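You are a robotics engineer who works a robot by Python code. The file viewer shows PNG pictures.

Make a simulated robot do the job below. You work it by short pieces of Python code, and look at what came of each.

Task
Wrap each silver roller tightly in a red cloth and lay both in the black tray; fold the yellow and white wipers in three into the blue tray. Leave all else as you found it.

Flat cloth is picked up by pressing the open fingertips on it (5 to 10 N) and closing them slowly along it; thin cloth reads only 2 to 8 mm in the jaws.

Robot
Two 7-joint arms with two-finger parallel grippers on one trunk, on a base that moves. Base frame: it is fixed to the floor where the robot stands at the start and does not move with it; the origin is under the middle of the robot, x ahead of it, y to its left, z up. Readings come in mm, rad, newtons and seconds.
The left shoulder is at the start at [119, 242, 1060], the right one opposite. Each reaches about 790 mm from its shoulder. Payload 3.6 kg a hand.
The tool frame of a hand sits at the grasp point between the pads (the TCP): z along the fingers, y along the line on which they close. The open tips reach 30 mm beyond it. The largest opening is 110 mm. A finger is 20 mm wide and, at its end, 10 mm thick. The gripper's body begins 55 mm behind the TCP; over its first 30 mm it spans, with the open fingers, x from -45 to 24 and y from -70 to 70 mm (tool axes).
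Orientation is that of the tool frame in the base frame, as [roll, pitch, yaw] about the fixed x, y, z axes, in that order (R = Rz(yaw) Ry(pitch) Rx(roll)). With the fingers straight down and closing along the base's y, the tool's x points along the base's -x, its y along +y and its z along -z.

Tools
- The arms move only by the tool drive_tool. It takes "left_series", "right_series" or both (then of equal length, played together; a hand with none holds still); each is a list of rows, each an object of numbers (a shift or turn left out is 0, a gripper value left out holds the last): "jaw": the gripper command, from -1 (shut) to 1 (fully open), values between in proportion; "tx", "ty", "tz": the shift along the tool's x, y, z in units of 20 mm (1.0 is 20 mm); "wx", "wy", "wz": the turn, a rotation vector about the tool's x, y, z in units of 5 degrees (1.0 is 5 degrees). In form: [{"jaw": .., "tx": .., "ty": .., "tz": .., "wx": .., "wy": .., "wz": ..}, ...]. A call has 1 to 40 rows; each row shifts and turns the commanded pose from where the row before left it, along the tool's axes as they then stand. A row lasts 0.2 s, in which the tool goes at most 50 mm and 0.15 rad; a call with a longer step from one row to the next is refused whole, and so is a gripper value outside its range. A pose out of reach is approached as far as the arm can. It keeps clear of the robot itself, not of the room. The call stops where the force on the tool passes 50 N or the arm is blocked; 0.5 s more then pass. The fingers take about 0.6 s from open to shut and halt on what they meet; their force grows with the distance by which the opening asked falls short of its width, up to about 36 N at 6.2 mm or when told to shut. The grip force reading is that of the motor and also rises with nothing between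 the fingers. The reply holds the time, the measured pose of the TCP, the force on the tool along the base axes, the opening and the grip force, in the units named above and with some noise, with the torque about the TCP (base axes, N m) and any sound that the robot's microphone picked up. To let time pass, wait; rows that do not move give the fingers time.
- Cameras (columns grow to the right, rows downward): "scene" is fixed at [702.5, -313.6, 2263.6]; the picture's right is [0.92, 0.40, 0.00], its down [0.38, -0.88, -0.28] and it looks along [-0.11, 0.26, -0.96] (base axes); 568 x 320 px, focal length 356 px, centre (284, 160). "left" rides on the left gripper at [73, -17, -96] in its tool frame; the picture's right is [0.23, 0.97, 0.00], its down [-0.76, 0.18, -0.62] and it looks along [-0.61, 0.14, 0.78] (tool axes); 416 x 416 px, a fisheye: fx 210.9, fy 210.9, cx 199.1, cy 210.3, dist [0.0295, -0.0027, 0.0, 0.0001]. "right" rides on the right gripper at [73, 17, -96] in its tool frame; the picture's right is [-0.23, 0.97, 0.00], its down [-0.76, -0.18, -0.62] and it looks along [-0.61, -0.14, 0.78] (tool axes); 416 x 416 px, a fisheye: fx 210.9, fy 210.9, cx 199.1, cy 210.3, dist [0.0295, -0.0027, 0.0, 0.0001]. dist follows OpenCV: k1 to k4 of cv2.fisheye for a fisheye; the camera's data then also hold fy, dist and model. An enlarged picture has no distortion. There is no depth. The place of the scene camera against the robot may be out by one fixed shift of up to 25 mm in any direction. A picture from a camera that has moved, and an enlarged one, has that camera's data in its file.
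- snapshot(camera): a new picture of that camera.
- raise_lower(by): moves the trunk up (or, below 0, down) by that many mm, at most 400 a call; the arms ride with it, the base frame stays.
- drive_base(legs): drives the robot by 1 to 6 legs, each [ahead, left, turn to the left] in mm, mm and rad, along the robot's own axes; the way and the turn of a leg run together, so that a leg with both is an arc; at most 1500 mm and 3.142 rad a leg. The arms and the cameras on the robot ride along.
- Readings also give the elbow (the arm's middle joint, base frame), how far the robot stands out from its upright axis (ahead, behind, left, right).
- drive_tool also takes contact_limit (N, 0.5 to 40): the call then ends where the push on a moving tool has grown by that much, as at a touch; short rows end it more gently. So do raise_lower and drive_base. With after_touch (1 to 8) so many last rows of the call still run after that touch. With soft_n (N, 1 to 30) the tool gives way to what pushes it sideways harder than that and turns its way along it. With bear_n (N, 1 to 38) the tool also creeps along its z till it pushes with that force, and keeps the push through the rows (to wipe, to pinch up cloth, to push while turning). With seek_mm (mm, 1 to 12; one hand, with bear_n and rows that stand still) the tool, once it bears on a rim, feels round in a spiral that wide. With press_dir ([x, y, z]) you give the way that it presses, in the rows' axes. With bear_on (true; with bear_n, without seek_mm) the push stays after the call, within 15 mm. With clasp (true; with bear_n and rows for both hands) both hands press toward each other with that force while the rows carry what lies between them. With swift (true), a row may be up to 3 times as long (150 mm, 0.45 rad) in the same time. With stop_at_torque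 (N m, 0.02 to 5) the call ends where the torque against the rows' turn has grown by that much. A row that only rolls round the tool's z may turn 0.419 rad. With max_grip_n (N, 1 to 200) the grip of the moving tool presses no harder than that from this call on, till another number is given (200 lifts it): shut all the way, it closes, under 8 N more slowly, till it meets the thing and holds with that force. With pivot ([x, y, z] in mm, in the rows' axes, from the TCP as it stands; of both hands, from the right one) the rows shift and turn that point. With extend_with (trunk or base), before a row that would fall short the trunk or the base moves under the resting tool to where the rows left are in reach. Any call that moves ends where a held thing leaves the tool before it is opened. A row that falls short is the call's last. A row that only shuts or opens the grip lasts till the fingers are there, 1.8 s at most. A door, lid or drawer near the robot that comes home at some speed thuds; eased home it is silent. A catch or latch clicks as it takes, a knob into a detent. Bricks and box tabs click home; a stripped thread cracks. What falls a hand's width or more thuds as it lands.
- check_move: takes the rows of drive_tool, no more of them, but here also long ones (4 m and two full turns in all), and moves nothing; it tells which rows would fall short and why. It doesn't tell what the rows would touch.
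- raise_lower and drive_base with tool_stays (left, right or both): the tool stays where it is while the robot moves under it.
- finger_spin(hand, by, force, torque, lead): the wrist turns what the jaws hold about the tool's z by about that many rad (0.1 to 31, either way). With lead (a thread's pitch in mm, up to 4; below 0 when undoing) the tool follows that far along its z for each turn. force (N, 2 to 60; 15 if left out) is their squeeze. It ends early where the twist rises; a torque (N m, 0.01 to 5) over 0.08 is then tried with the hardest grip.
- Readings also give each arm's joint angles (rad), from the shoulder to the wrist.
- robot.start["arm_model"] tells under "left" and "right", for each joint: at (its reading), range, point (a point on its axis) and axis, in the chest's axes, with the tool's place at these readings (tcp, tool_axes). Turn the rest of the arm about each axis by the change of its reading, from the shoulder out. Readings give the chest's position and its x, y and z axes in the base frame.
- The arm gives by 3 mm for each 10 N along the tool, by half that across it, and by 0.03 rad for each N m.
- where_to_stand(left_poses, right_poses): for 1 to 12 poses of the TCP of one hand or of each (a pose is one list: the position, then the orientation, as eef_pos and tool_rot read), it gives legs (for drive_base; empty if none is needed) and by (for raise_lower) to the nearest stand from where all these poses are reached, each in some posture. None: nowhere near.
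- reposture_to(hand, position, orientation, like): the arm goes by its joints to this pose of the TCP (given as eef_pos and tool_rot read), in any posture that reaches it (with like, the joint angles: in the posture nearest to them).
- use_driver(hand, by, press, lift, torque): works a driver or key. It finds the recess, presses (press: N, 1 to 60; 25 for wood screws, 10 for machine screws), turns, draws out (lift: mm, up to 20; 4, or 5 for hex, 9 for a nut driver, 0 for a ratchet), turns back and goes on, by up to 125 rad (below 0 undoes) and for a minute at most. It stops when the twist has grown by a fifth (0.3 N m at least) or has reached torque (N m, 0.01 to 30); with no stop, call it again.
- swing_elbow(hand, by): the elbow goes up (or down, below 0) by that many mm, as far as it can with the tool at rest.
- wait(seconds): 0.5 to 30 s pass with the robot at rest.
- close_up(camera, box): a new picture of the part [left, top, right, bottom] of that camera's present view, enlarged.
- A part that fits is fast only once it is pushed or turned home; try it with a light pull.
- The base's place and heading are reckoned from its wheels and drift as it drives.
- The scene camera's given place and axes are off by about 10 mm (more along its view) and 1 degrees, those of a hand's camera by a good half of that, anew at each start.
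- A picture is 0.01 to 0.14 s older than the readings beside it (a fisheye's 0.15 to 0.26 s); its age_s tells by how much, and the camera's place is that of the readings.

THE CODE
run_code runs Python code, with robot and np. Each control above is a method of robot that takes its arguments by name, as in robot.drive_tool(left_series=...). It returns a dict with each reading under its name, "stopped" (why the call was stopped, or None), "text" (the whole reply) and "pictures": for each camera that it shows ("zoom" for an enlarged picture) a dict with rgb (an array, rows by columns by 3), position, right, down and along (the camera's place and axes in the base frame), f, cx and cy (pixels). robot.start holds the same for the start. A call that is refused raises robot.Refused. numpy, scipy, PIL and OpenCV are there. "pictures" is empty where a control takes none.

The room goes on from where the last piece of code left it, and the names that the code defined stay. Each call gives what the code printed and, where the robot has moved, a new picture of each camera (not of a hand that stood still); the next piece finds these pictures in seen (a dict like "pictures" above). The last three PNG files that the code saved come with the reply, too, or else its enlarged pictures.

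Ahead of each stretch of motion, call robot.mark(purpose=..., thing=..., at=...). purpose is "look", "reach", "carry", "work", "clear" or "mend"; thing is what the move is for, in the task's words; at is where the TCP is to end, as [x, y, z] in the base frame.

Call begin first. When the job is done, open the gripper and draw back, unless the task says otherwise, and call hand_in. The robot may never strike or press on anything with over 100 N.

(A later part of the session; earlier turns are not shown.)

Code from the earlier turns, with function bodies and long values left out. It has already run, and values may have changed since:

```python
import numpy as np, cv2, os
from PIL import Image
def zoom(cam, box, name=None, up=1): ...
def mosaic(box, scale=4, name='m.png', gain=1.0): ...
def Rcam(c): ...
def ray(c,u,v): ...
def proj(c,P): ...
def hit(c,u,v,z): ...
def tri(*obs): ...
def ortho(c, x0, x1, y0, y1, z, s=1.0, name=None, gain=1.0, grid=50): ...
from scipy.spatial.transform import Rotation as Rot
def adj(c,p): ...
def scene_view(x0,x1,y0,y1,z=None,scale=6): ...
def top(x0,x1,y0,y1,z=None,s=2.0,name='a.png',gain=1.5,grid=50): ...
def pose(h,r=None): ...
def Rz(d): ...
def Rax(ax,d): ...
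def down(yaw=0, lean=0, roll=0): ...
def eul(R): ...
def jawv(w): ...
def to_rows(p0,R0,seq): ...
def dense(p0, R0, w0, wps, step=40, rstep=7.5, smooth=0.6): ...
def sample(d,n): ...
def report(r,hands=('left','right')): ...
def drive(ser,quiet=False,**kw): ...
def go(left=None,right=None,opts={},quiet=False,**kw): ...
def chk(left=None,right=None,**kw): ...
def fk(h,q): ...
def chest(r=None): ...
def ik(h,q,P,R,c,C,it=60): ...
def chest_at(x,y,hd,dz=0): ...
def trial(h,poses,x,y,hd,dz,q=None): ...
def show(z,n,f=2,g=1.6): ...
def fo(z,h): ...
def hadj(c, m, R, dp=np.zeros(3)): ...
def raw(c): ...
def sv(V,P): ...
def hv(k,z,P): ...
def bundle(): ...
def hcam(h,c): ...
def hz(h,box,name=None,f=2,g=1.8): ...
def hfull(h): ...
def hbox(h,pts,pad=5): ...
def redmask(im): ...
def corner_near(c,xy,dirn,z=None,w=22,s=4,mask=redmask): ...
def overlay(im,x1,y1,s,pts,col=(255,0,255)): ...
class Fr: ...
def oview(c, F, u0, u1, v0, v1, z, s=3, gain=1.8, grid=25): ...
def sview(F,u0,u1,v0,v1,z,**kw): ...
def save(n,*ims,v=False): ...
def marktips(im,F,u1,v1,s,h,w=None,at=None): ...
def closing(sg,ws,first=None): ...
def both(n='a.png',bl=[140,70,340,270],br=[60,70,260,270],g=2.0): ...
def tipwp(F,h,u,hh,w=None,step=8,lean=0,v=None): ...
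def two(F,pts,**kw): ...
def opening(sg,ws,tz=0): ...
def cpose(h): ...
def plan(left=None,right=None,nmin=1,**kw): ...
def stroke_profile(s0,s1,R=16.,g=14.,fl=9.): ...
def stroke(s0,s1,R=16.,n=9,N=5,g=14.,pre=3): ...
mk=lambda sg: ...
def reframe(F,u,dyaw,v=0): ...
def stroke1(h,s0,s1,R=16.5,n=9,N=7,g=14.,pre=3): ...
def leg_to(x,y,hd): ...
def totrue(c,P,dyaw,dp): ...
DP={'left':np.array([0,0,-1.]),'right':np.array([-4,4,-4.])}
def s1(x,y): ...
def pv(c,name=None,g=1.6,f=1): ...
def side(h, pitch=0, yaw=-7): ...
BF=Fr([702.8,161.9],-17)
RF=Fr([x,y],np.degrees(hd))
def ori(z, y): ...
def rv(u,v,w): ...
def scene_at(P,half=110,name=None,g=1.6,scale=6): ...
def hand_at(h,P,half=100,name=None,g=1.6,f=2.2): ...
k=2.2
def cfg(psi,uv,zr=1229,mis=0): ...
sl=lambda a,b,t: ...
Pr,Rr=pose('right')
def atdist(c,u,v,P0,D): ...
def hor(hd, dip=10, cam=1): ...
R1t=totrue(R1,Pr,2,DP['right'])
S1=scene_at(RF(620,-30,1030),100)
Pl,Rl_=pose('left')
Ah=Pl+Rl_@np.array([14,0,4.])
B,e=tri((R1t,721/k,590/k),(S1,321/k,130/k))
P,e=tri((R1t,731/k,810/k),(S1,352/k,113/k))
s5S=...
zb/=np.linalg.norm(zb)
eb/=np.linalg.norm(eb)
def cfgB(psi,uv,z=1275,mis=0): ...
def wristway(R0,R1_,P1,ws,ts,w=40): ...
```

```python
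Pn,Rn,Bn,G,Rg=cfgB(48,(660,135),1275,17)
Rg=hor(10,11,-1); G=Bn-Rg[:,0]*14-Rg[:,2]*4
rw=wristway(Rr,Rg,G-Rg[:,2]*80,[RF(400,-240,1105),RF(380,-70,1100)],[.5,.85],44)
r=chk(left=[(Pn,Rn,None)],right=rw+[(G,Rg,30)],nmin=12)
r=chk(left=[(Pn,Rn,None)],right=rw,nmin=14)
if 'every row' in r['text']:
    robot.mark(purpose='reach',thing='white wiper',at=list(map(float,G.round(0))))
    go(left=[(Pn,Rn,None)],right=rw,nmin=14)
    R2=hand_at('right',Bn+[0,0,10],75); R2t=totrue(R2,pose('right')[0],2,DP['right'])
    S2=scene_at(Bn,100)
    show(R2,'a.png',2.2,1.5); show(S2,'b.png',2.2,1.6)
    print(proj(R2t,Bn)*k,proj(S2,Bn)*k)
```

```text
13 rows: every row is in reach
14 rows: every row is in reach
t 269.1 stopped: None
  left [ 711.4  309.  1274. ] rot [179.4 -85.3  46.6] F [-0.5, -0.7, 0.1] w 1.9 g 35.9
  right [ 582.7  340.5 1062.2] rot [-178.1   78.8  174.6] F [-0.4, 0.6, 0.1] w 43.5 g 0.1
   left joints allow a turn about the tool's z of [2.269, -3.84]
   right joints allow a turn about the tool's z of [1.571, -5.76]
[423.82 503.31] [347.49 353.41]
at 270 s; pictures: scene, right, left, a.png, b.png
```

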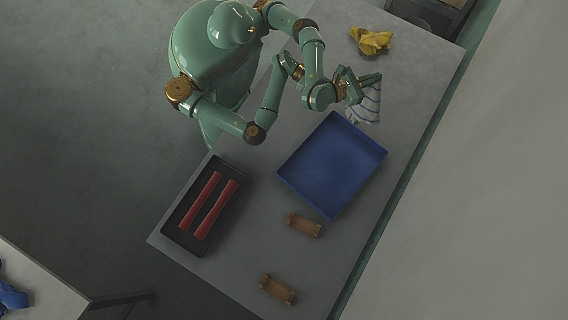

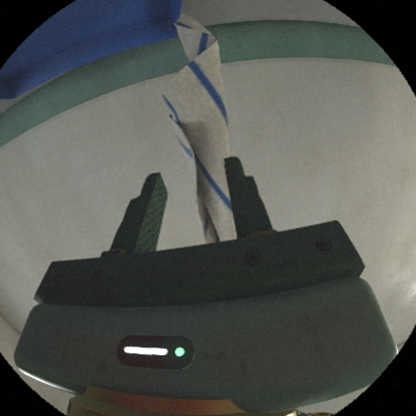

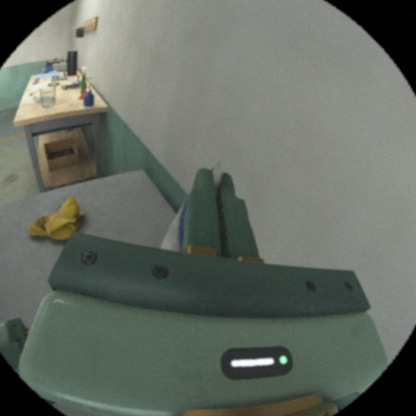

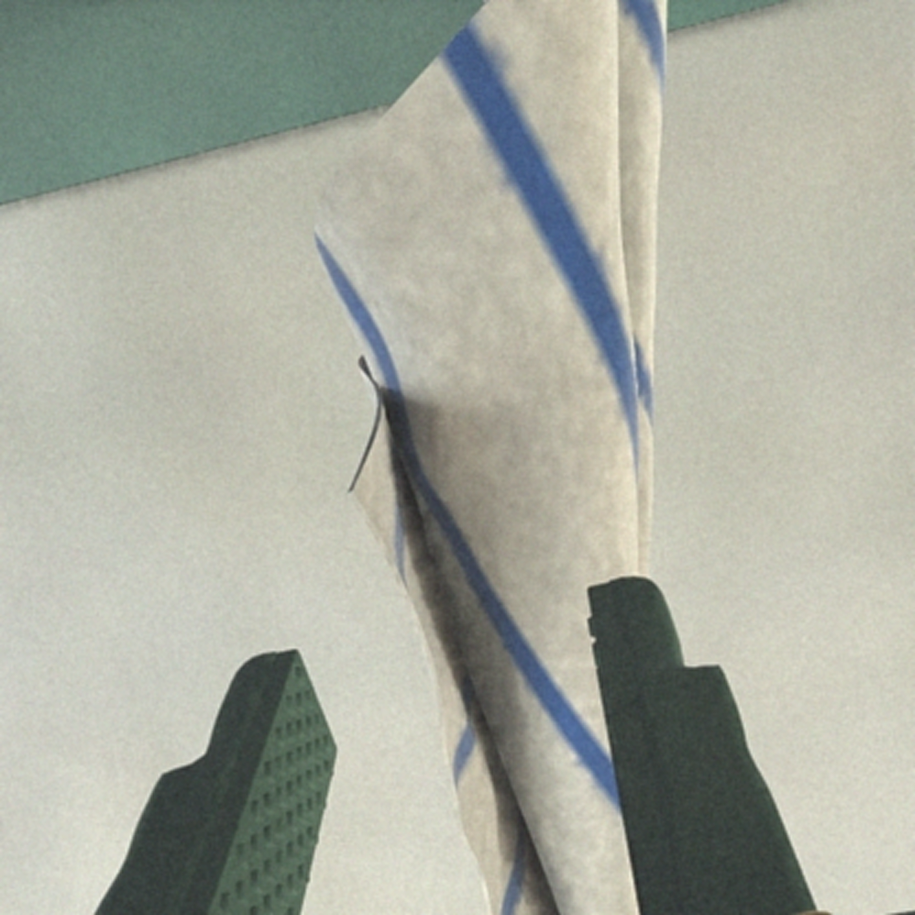

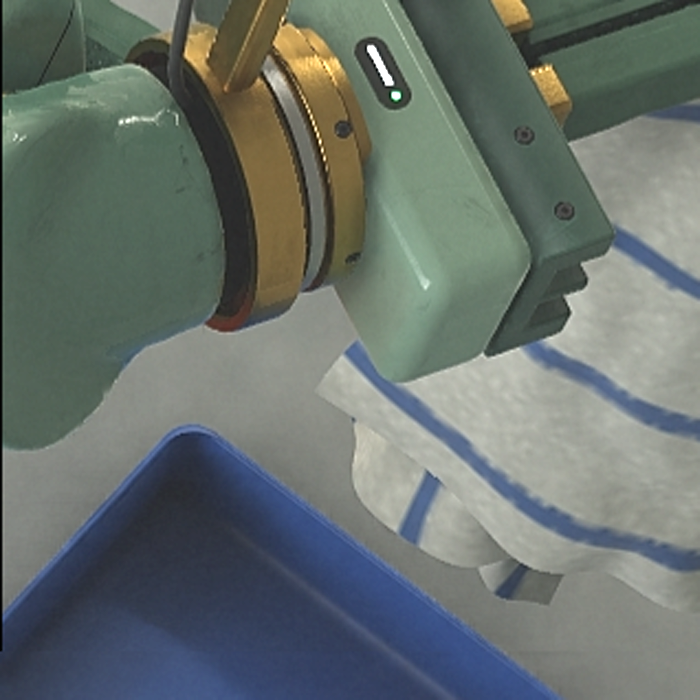

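```python
Pr,Rr=pose('right'); Pl,Rl_=pose('left'); Ah=Pl+Rl_@np.array([14,0,4.])
B2,e=tri((R2t,351/k,491/k),(S2,316/k,389/k)); print(RF.inv(B2).round(0),e,np.linalg.norm(B2-Ah))
def toolray(c,h,u,v):
    P,Rm=pose(h); o,d=ray(c,u,v); return Rm.T@(o-P),Rm.T@d
o,d=toolray(R2,'right',351/k,491/k); t=np.linalg.norm(B2-R2t['position']); print('B tool',(o+d*t).round(1))
for z in (70,80,90): print((o+d*(z-o[2])/d[2]).round(1), np.linalg.norm(R2t['position']+ray(R2t,351/k,491/k)[1]*(z-o[2])/d[2]-Ah).round(0))
for nm,uv,zs in [('s5 edge',(404,582),(80,)),('s4 edge',(456,783),(80,)),('bottom edge',(370,445),(100,110)),('bottom edge',(380,400),(120,140)),("A'",(318,228),(130,150,170)),("A' edge",(420,520),(110,130,150))]:
    o,d=toolray(R2,'right',uv[0]/k,uv[1]/k); print(nm,[(o+d*(z-o[2])/d[2]).round(0) for z in zs])
P,e=tri((R2t,318/k,228/k),(S2,550/k,604/k)); print(Rr.T@(P-Pr),e,np.linalg.norm(P-Ah))
R3=hand_at('right',B2,30,'a.png',g=1.6)
```

```text
[ 605.  129. 1028.] [0.6, 0.6] 265.9507884968182
B tool [ 14.3 -18.6  83.5]
[ 18.4 -15.6  70. ] 271.0
[ 15.4 -17.8  80. ] 267.0
[ 12.4 -20.1  90. ] 264.0
s5 edge [array([ -5., -13.,  80.])]
s4 edge [array([-56., -15.,  80.])]
bottom edge [array([ 18., -16., 100.]), array([ 15., -17., 110.])]
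bottom edge [array([ 21., -14., 120.]), array([ 17., -18., 140.])]
A' [array([ 54., -19., 130.]), array([ 53., -22., 150.]), array([ 51., -26., 170.])]
A' edge [array([ -3., -11., 110.]), array([-10., -14., 130.]), array([-17., -18., 150.])]
[ 53.4  -14.09 175.31] [4.5, 4.5] 312.8291430968062
at 273 s; pictures: a.png
```

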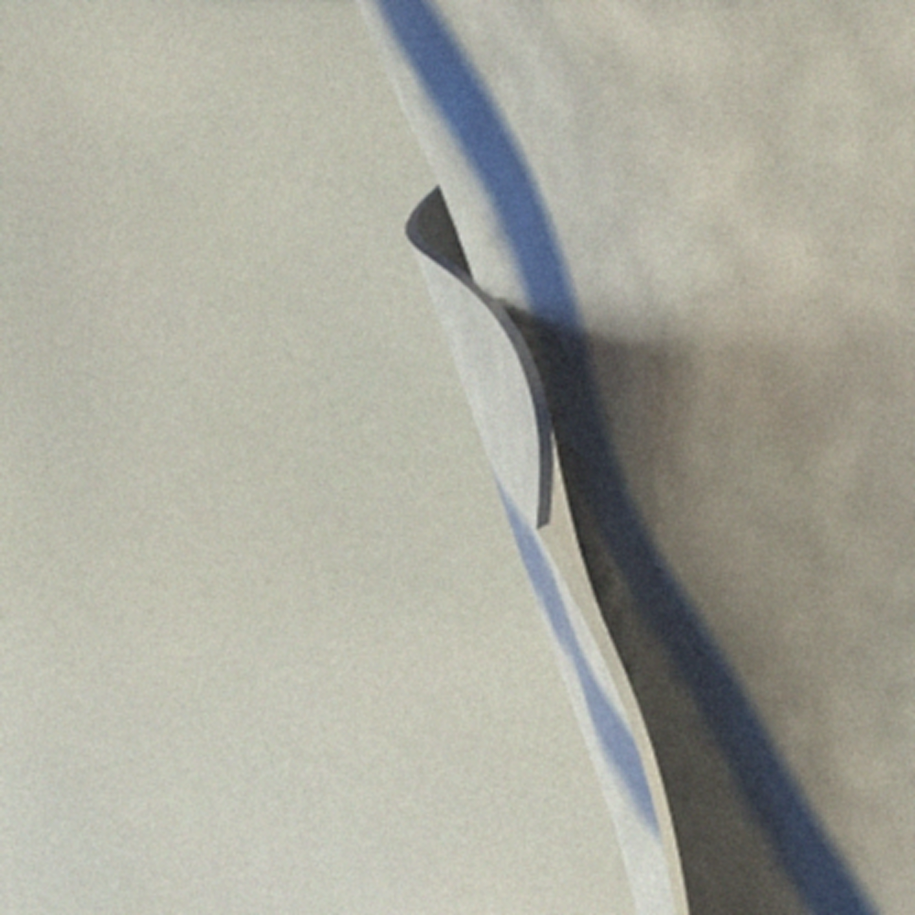

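```python
R2=hand_at('right',B2+[0,0,10],60); R2t=totrue(R2,Pr,2,DP['right']); S2=scene_at(B2,70)
show(R2,'a.png',2.2,1.5); show(S2,'b.png',2.2,1.6)
print(proj(R2t,B2)*k,proj(S2,B2)*k)
```

```text
[436.22 488.46] [248.81 245.3 ]
at 273 s; pictures: a.png, b.png
```

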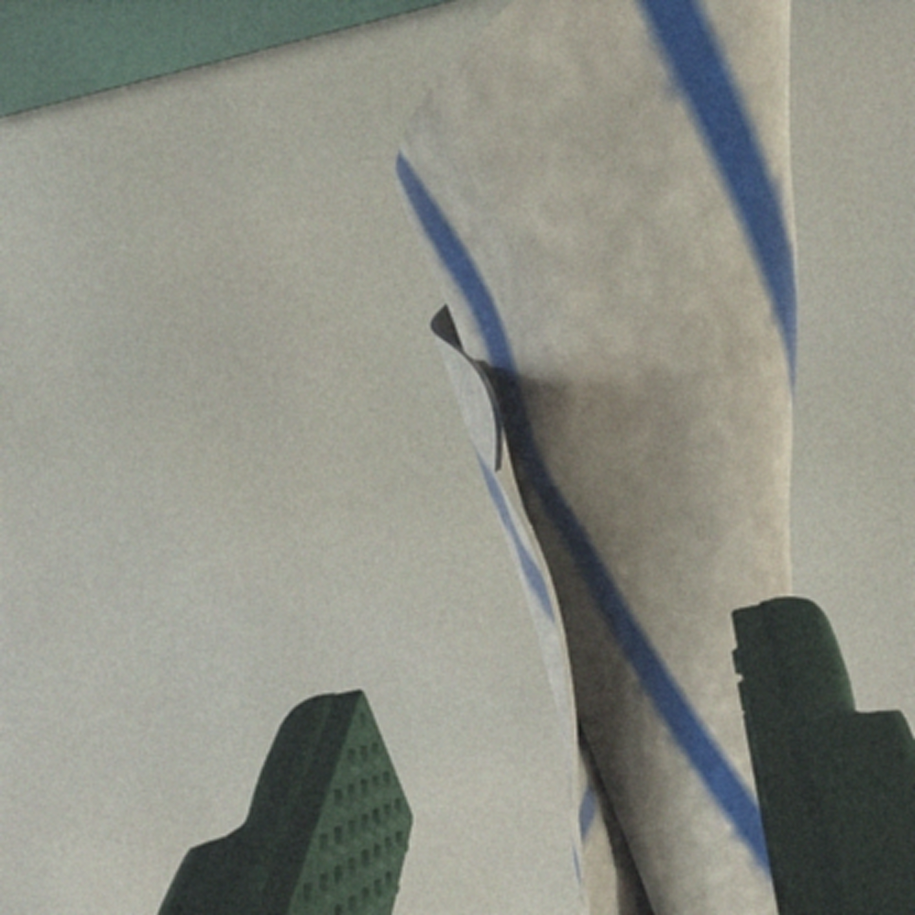

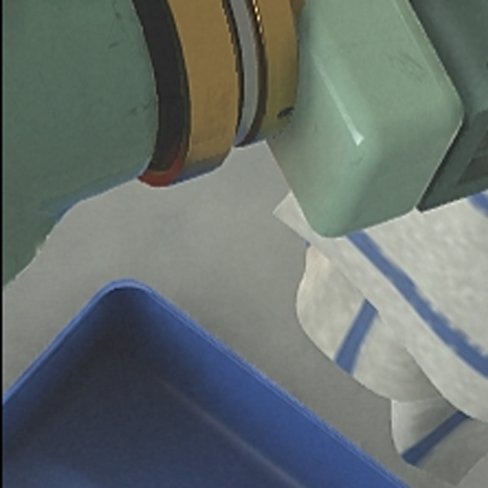

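```python
B2,e=tri((R2t,498/k,470/k),(S2,274/k,212/k)); print(RF.inv(B2).round(0),e,np.linalg.norm(B2-Ah))
o,d=toolray(R2,'right',498/k,470/k); t=np.linalg.norm(B2-R2t['position']); bt=o+d*t; print('B tool',bt.round(1))
if abs(bt[2]-85)<10:
    dlt=np.array([bt[0]-14,bt[1]+1,bt[2]-8]); Gp=Pr+Rr@dlt
    robot.mark(purpose='reach',thing='white wiper',at=list(map(float,Gp.round(0))))
    go(right=[(Pr+Rr@(dlt*[1,1,.5]),Rr,26,20),(Gp,Rr,26,16)],quiet=True)
    r=drive({'right_series':[dict(jaw=-1),dict()]})
    R4=hz('right',[110,80,270,240],'a.png',2.2,1.6)
```

```text
[ 604.  140. 1029.] [1.6, 1.6] 265.6369390278383
B tool [14.2 -8.3 85. ]
t 274.9 stopped: None
  right [ 656.6  322.8 1047.7] rot [-178.9   78.9  174.1] F [-0.2, 0.6, 0.1] w 1.9 g 35.6
   left_mean force [-0.68, -0.64, -0.06]
   right_mean force [-0.18, 0.56, 0.07]
   right joints allow a turn about the tool's z of [1.745, -5.585]
at 275 s; pictures: scene, right, a.png
```

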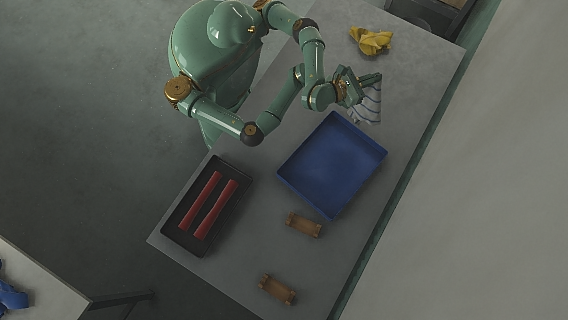

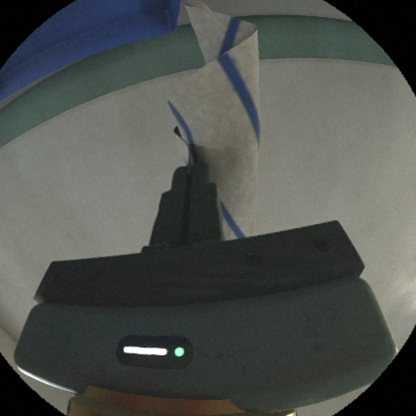

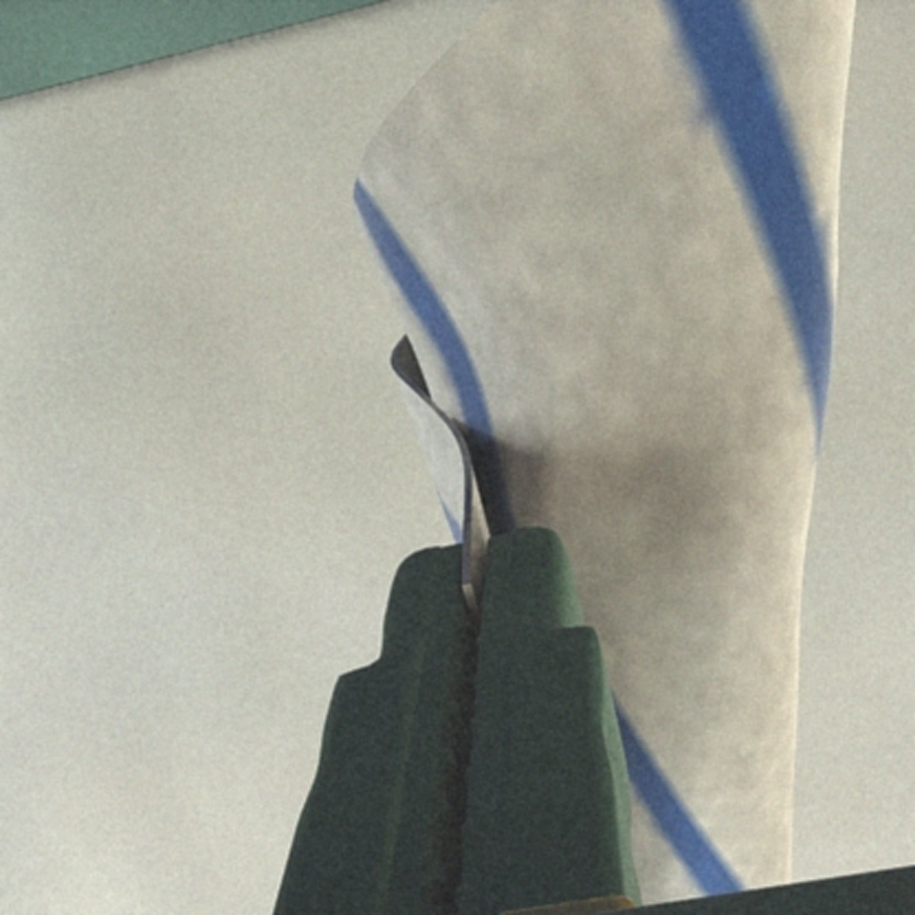

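```python
Pl,Rl_=pose('left'); Pr,Rr=pose('right')
gl=np.array([0,0,15.]); gr=np.array([0,0,21.])
a0=Pl+Rl_@gl; b0=Pr+Rr@gr; print(np.linalg.norm(a0-b0),BF.inv(RF(0,0,0)),RF.inv(BF(0,0,0)))
def pairway(M1,D1,RL1,RR1,lift=30,n=6,dmid=None):
    Pl,Rl0=pose('left'); Pr,Rr0=pose('right'); a0=Pl+Rl0@gl; b0=Pr+Rr0@gr
    M0=(a0+b0)/2; d0=a0-b0; D0=np.linalg.norm(d0); d0/=D0; d1=np.r_[BF.l,0]
    ax=np.cross(d0,d1); an=np.arctan2(np.linalg.norm(ax),d0@d1); ax/=np.linalg.norm(ax)
    lw=[];rw=[]
    for t in np.linspace(0,1,n+1)[1:]:
        M=M0+(M1-M0)*t+[0,0,lift*np.sin(np.pi*t)]; d=Rot.from_rotvec(ax*an*t).apply(d0); D=D0+(D1-D0)*t-(dmid or 0)*np.sin(np.pi*t)
        Ra=sl(Rl0,RL1,t); Rb=sl(Rr0,RR1,t)
        lw.append((M+d*D/2-Ra@gl,Ra,None,1000)); rw.append((M-d*D/2-Rb@gr,Rb,None,1000))
    return lw,rw
lw,rw=pairway(BF(70,0,1175),226,side('left',55,BF.yaw),side('right',55,BF.yaw),40,6,10)
r=chk(left=lw,right=rw,nmin=18)
```

```text
233.59663347271157 [-695.77    8.45    0.  ] [695.78  -7.54   0.  ]
18 rows: left hand would fall short: row 6 (row 6: the arm is stretched; short by 7.0 mm and 0.087 rad; another posture of the arm reaches the last pose; with extend_with the robot looks for a place from which the rows are in reach)
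at 275 s; pictures: scene
```

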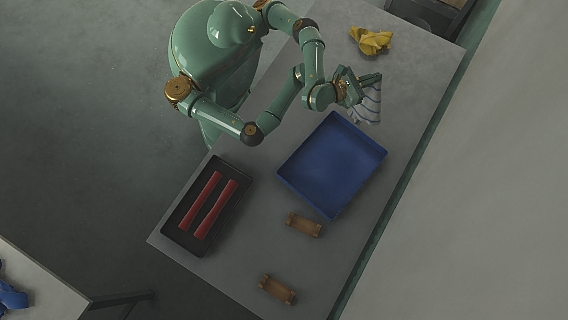

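```python
lw,rw=pairway(BF(70,0,1175),226,side('left',55,BF.yaw),side('right',55,BF.yaw),35,6,10)
ts=np.linspace(0,1,7)[1:]
sh=lambda w:[(p-np.r_[BF.a,0]*55*np.sin(np.pi*t),R_,a,b) for (p,R_,a,b),t in zip(w,ts)]
lw,rw=sh(lw),sh(rw)
r=chk(left=lw,right=rw,nmin=20)
if 'every row' in r['text']:
    robot.mark(purpose='carry',thing='white wiper',at=list(map(float,lw[-1][0].round(0))))
    go(left=lw,right=rw,nmin=20)
    Lf=hfull('left'); Rf=hfull('right')
    save('a.png',show(Lf,None,2.2,1.6),show(Rf,None,2.2,1.6))
    S=scene_at(BF(70,0,1020),260,'b.png')
```

```text
20 rows: every row is in reach
t 279.8 stopped: None
  left [ 790.3  252.4 1183.1] rot [125.    0.1  72.8] F [-0.4, -0.8, 0.4] w 1.9 g 36.4
  right [ 718.2   38.3 1187.1] rot [-124.7    1.8 -108.5] F [-0.2, 0.7, -0.6] w 1.9 g 35.7
   left joints allow a turn about the tool's z of [2.618, -3.316]
   right joints allow a turn about the tool's z of [3.142, -2.618]
at 282 s; pictures: scene, right, left, a.png, b.png
```

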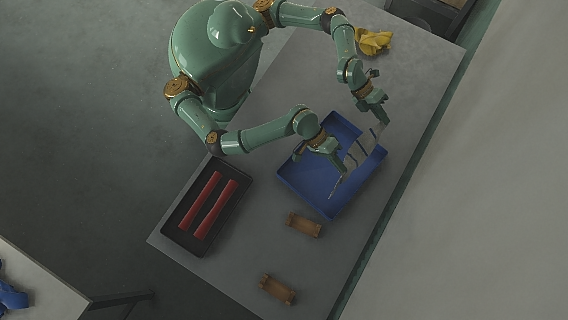

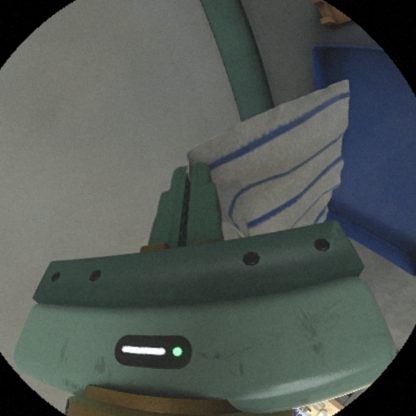

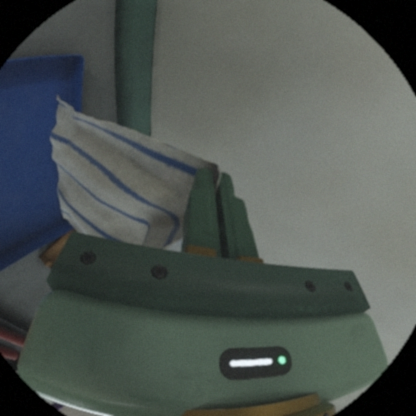

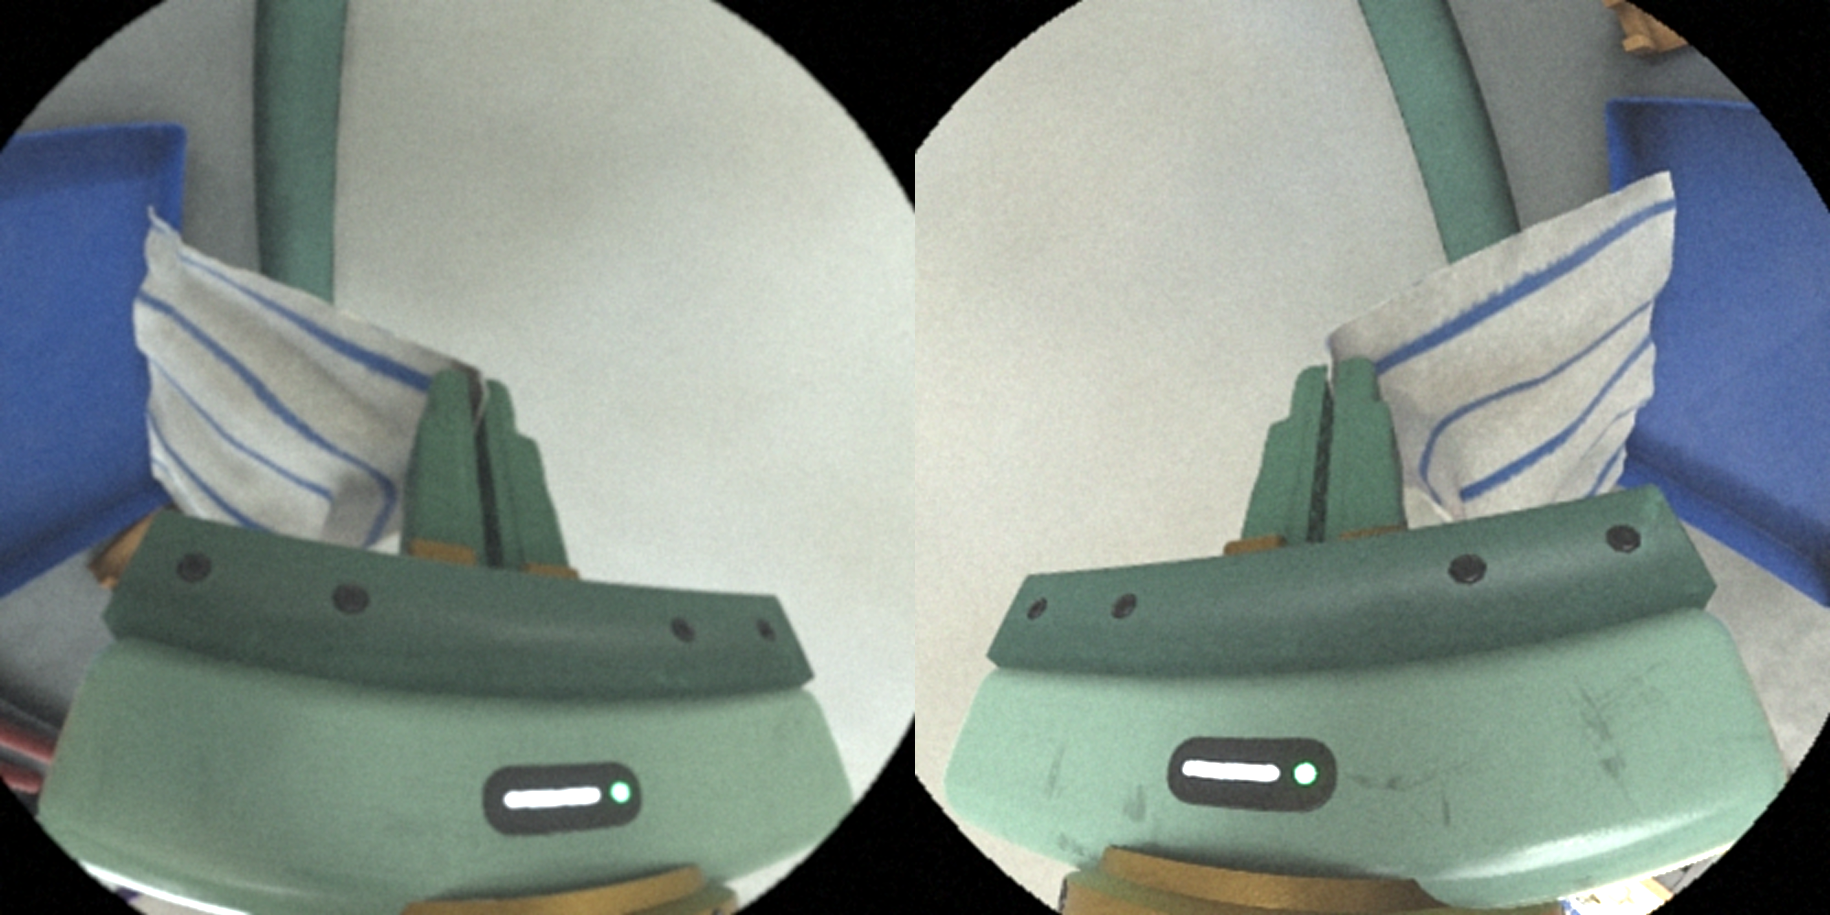

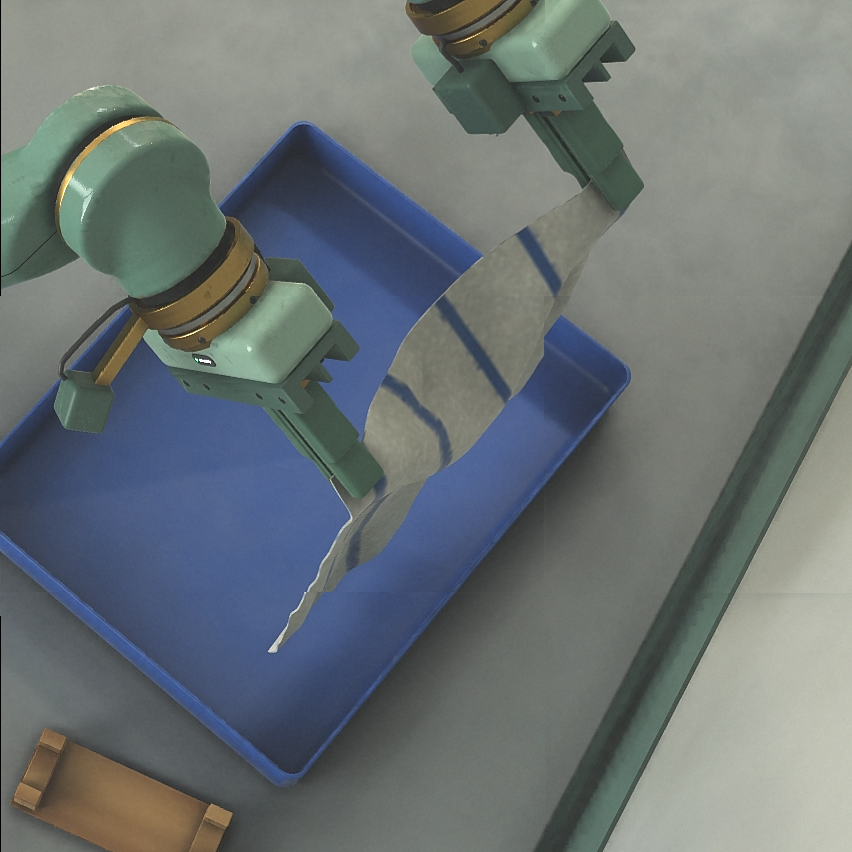

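```python
Pl,Rl_=pose('left'); Pr,Rr=pose('right')
L1=hz('left',[40,70,140,170]); R1=hz('right',[290,50,390,150]); R1t=totrue(R1,Pr,2,DP['right'])
save('a.png',show(L1,None,2.2,1.6),show(R1,None,2.2,1.6))
S1=scene_at(BF(80,-30,1050),170,'b.png')
print(S1['rgb'].shape)
```

```text
(576, 576, 3)
at 284 s; pictures: a.png, b.png
```

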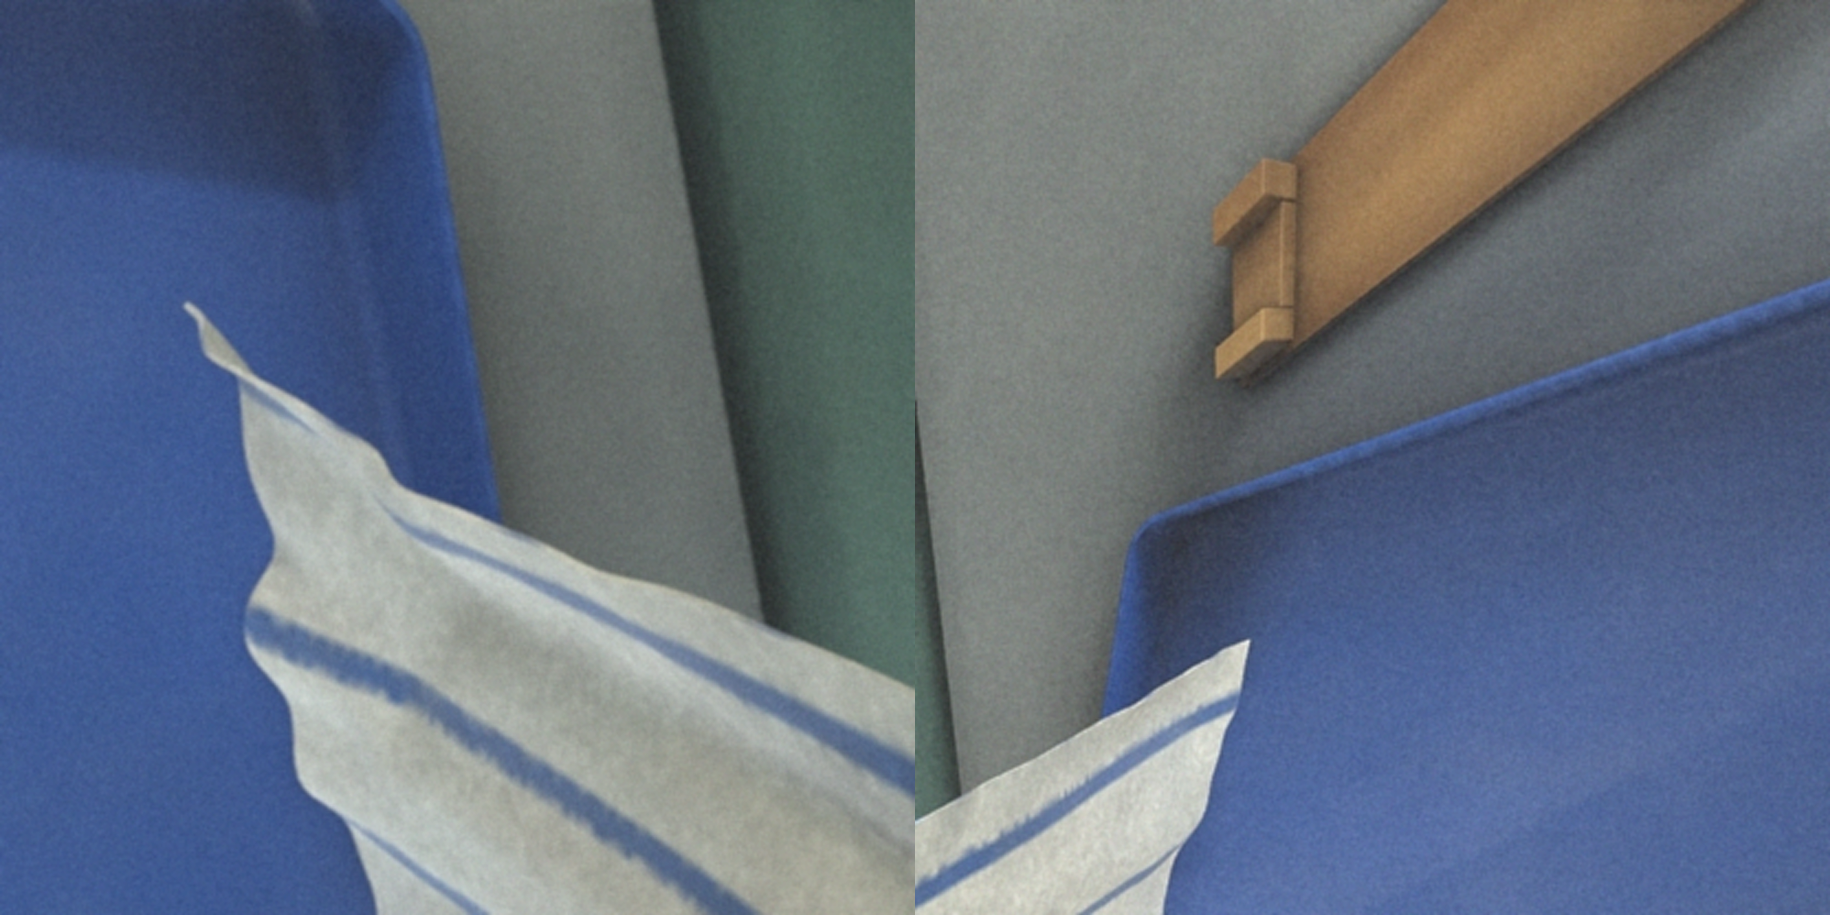

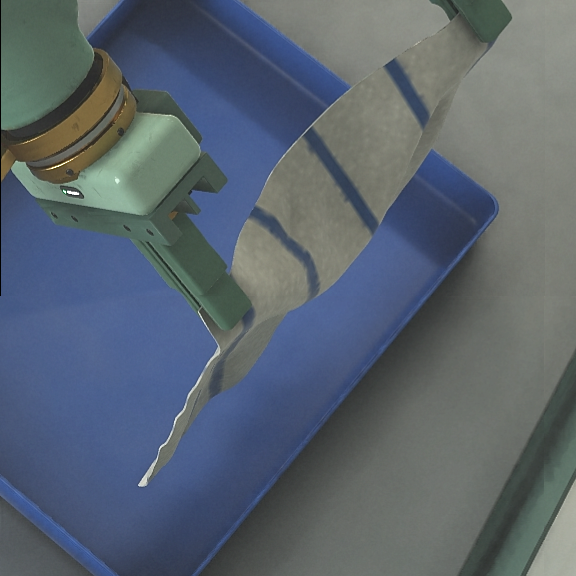

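```python
Bp,e=tri((R1t,(1249-915)/k,641/k),(S1,141,486)); print("B'",BF.inv(Bp).round(0),e)
print('tips',BF.inv(Pl+30*Rl_[:,2]).round(0),BF.inv(Pr+30*Rr[:,2]+DP['right']).round(0))
L5=hz('left',[30,110,150,230]); R5=hz('right',[270,110,390,230]); R5t=totrue(R5,Pr,2,DP['right'])
save('a.png',show(L5,None,2.2,1.8),show(R5,None,2.2,1.8))
o,d=ray(L1,187/k,303/k)
for z in (870,880,890,900): print("A'",BF.inv(o+d*(z-o[2])/d[2]).round(0))
```

```text
B' [  83. -130.  853.] [0.1, 0.1]
tips [  82.  112. 1166.] [  71. -111. 1166.]
A' [ 79. 119. 870.]
A' [ 76. 121. 880.]
A' [ 72. 122. 890.]
A' [ 69. 124. 900.]
at 284 s; pictures: a.png
```

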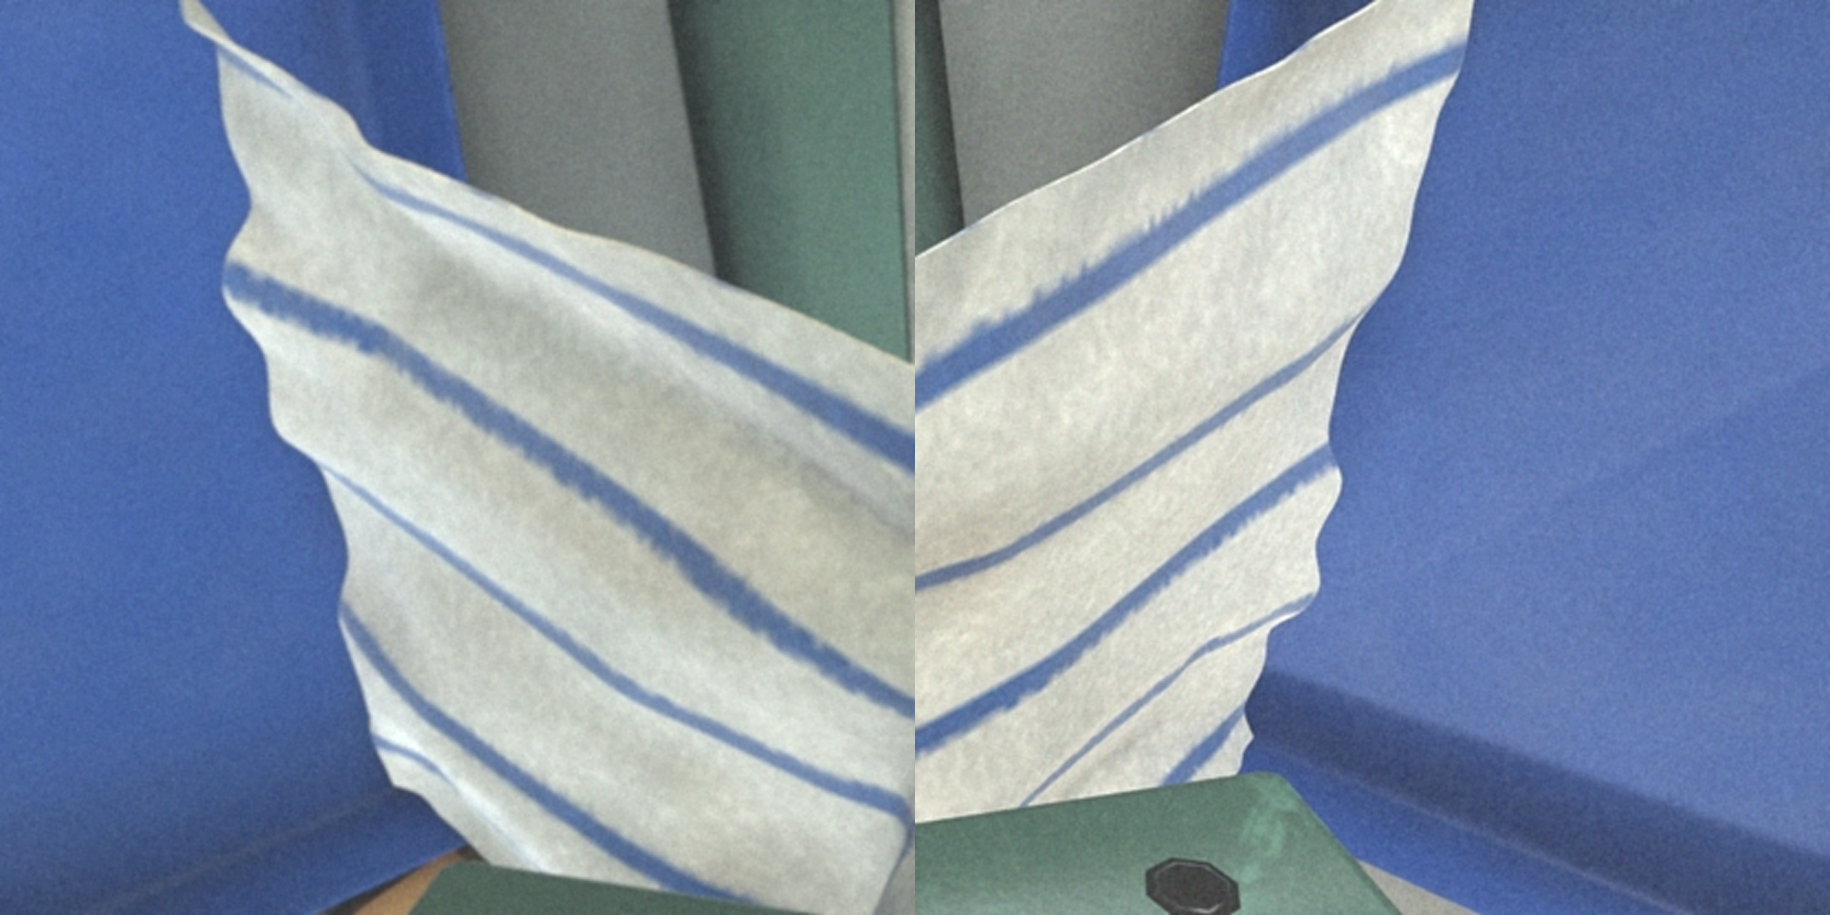

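```python
for nm,a,b in [("B'",(L5,394,787),(R1t,1249-915,641)),('s5',(L5,377,743),(R5t,1462-915,58)),('s4',(L5,343,610),(R5t,1356-915,322)),('s3',(L5,322,467),(R5t,1335-915,455)),('s2',(L5,226,278),(R5t,1310-915,600)),('s1',(L5,220,50),(R5t,1243-915,712)),("A'",(L1,187,303),(R5t,1254-915,738))]:
    P,e=tri((a[0],a[1]/k,a[2]/k),(b[0],b[1]/k,b[2]/k)); print(nm,BF.inv(P).round(0),e)
```

```text
B' [  76. -132.  869.] [1.3, 1.3]
s5 [  74. -109.  870.] [0.8, 0.8]
s4 [ 75. -45. 883.] [3.4, 3.4]
s3 [ 77.   1. 878.] [1.0, 1.0]
s2 [ 70.  56. 881.] [0.9, 0.9]
s1 [ 78. 109. 891.] [0.6, 0.6]
A' [ 73. 122. 889.] [0.3, 0.3]
at 284 s; pictures: none, as the robot has not moved
```

```python
from scipy.optimize import minimize
import time
from PIL import ImageDraw
def simfold(path,c=20,L=310,ov=22,ds=6.,mu=0.3,mu2=0.5,step=4.,release=True):
    n=int(round((L-ov)/ds)); ds=(L-ov)/n; Bk=c**3; th=np.full(n,-np.pi/2); kc=30.; t0=3.0
    I,J=np.triu_indices(n+1,4)
    def pos(th,p): return np.vstack([p,p+np.cumsum(ds*np.c_[np.cos(th),np.sin(th)],0)])
    def solve(th,p,a0,Xp,clamp=True):
        Nf=np.maximum(0,1-Xp[:,1])*kc; fr=mu*np.minimum(Nf,60)
        # contacts between layers as vertical stacking
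        def E(th):
            X=pos(th,p); G=np.zeros_like(X)
            dth=np.diff(np.r_[a0,th]); wt=np.ones(n); wt[0]=2 if clamp else 0
            e=0.5*Bk/ds*np.sum(wt*dth**2); g=Bk/ds*wt*dth; g=g-np.r_[g[1:],0]
            e+=ds*X[:,1].sum(); G[:,1]+=ds
            pen=np.maximum(0,1-X[:,1]); e+=0.5*kc*(pen**2).sum(); G[:,1]-=kc*pen
            dx=X[:,0]-Xp[:,0]; s=np.sqrt(dx*dx+0.05**2); e+=(fr*s).sum(); G[:,0]+=fr*dx/s
            D=X[I]-X[J]; m=(np.abs(D[:,0])<ds)&(D[:,1]<t0)&(D[:,1]>-4)
            if m.any():
                i,j=I[m],J[m]; wv=1-np.abs(D[m,0])/ds; pe=t0-D[m,1]
                e+=0.5*kc*(wv*pe**2).sum(); np.add.at(G[:,1],i,-kc*wv*pe); np.add.at(G[:,1],j,kc*wv*pe)
                gx=-0.5*kc*pe**2*np.sign(D[m,0])/ds; np.add.at(G[:,0],i,gx); np.add.at(G[:,0],j,-gx)
            if len(ci):
                r=dx[ci]-dx[cj]; s=np.sqrt(r*r+0.05**2); e+=(cf*s).sum(); np.add.at(G[:,0],ci,cf*r/s); np.add.at(G[:,0],cj,-cf*r/s)
            S=np.cumsum(G[::-1],0)[::-1][1:]
            return e,g+ds*(-np.sin(th)*S[:,0]+np.cos(th)*S[:,1])
        D=Xp[I]-Xp[J]; m=(np.abs(D[:,0])<ds)&(D[:,1]<t0)&(D[:,1]>-4); ci,cj=I[m],J[m]; cf=mu2*np.minimum(kc*(1-np.abs(D[m,0])/ds)*(t0-D[m,1]),40)
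        return minimize(E,th,jac=True,method='L-BFGS-B',options=dict(maxiter=400,maxcor=30,ftol=1e-11)).x
    path=np.array(path,float); p=path[0,:2]; a0=np.radians(path[0,2]-90); X=pos(th,p); th=solve(th,p,a0,X); X=pos(th,p); out=[X]
    for a,b in zip(path[:-1],path[1:]):
        m=int(np.ceil(np.linalg.norm(b[:2]-a[:2])/step))
        for t in np.linspace(0,1,m+1)[1:]:
            q=a+(b-a)*t; th=solve(th,q[:2],np.radians(q[2]-90),X); X=pos(th,q[:2])
        out.append(X)
    return out
def drawsim(outs,name='a.png',s=2.2):
    W=int(260*s);H=int(310*s); ims=[]
    for out in outs:
        im=Image.new('RGB',(W,H),'white'); d=ImageDraw.Draw(im)
        f=lambda P:[((x+80)*s,H-10-z*s) for x,z in P]
        for x in range(-50,176,25): d.line(f([(x,0),(x,300)]),fill=(225,225,225)); d.text(f([(x,300)])[0],str(x),fill='black')
        for z in range(0,300,25): d.line(f([(-80,z),(180,z)]),fill=(225,225,225))
        for i,X in enumerate(out): d.line(f(X),fill='red' if i==len(out)-1 else (60,60+20*i%190,200),width=2)
        ims.append(np.array(im))
    save(name,*ims)
t0_=time.time()
path=[(110,292,55),(85,270,55),(-5,185,50),(20,150,45),(110,95,45),(100,60,45),(22,15,45)]
outs=[simfold(path,c) for c in (12,18,24)]
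drawsim(outs); print(time.time()-t0_)
```

```text
3.250276803970337
at 284 s; pictures: a.png
```

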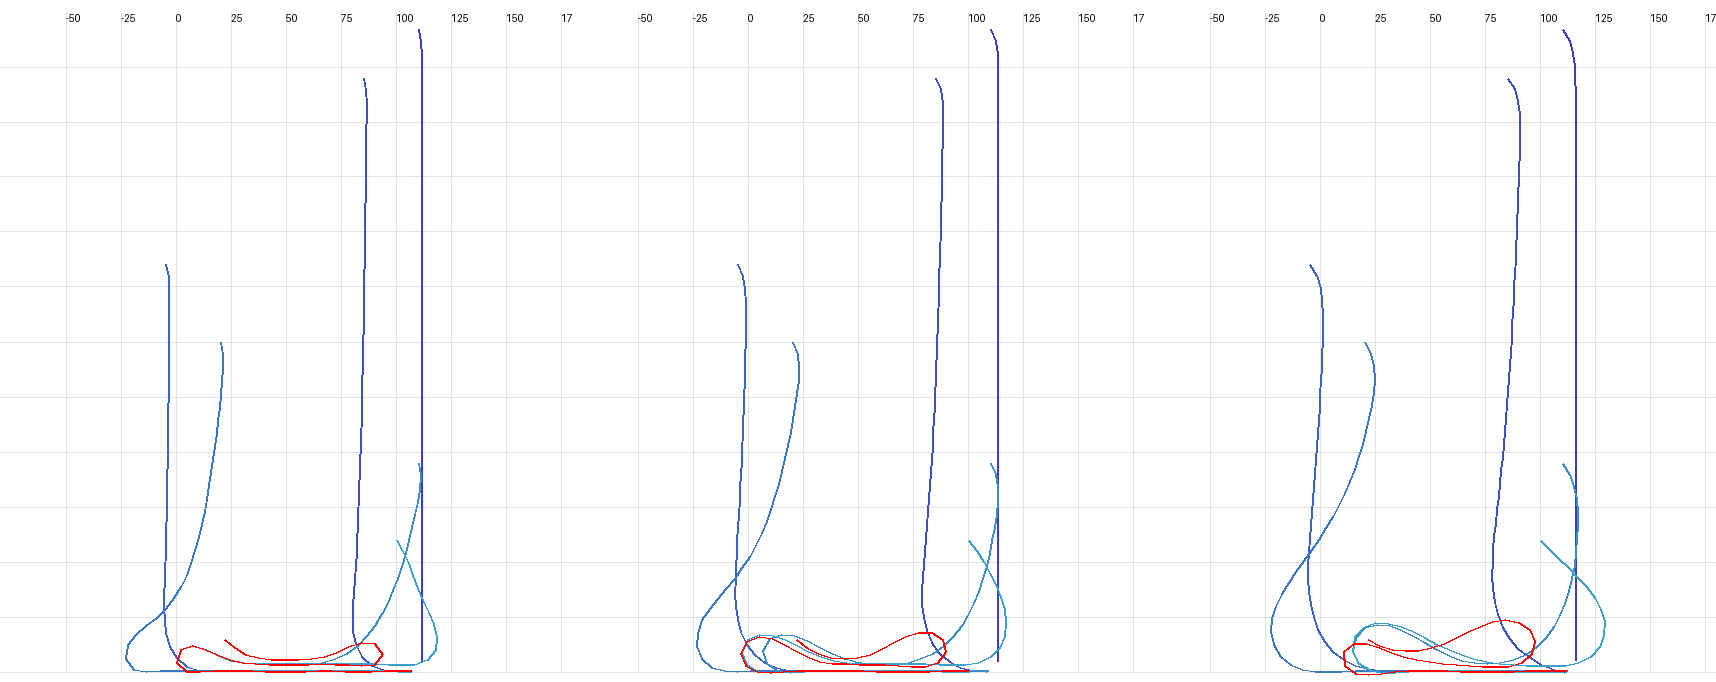

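```python
ZF=801.5; TIPC={'left':np.array([0,0,-1.]),'right':np.array(DP['right'],float)}
def pw(u,h,pitch,D,dz=0,du=0,v=0,step=20,w=None):
    # fingertips of both hands: u along BF, h above the tray floor; dz, du: left minus right
    out=[]
    for hd,sg in (('left',1),('right',-1)):
        Rm=side(hd,pitch,BF.yaw); T=BF(u+sg*du/2,v+sg*D/2,ZF+h+sg*dz/2)-TIPC[hd]
        out.append((T-30*Rm[:,2],Rm,w,step))
    return out
def gopair(pts,check=True,**kw):
    lw=[p[0] for p in pts]; rw=[p[1] for p in pts]
    if check:
        r=robot.check_move(**{a:b[:40] for a,b in plan(lw,rw,**{a:b for a,b in kw.items() if a in('nmin','smooth')}).items()})
        if 'every row' not in r['text']: print(r['text']); return None
    return go(left=lw,right=rw,**kw)
print(BF.inv(Pl+30*Rl_[:,2]+TIPC['left']),BF.inv(Pr+30*Rr[:,2]+TIPC['right']))
robot.mark(purpose='carry',thing='white wiper',at=list(map(float,pw(128,305,55,232)[0][0].round(0))))
r=gopair([pw(128,305,55,232,dz=-11,v=3,step=12)])
Lf=hfull('left'); Rf=hfull('right')
save('a.png',show(Lf,None,2.2,1.6),show(Rf,None,2.2,1.6))
S=scene_at(BF(110,0,980),220,'b.png')
```

```text
[  81.79  112.02 1164.88] [  70.53 -111.15 1166.02]
t 285.5 stopped: None
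  left [ 836.4  245.7 1118.9] rot [125.1   0.   72.9] F [-0.6, -1.1, 0.2] w 1.9 g 35.7
  right [ 772.8   19.4 1133.9] rot [-125.     1.3 -108.2] F [-0.6, 0.4, 0.0] w 1.9 g 35.7
   left joints allow a turn about the tool's z of [2.618, -3.316]
   right joints allow a turn about the tool's z of [3.491, -2.443]
at 287 s; pictures: scene, right, left, a.png, b.png
```

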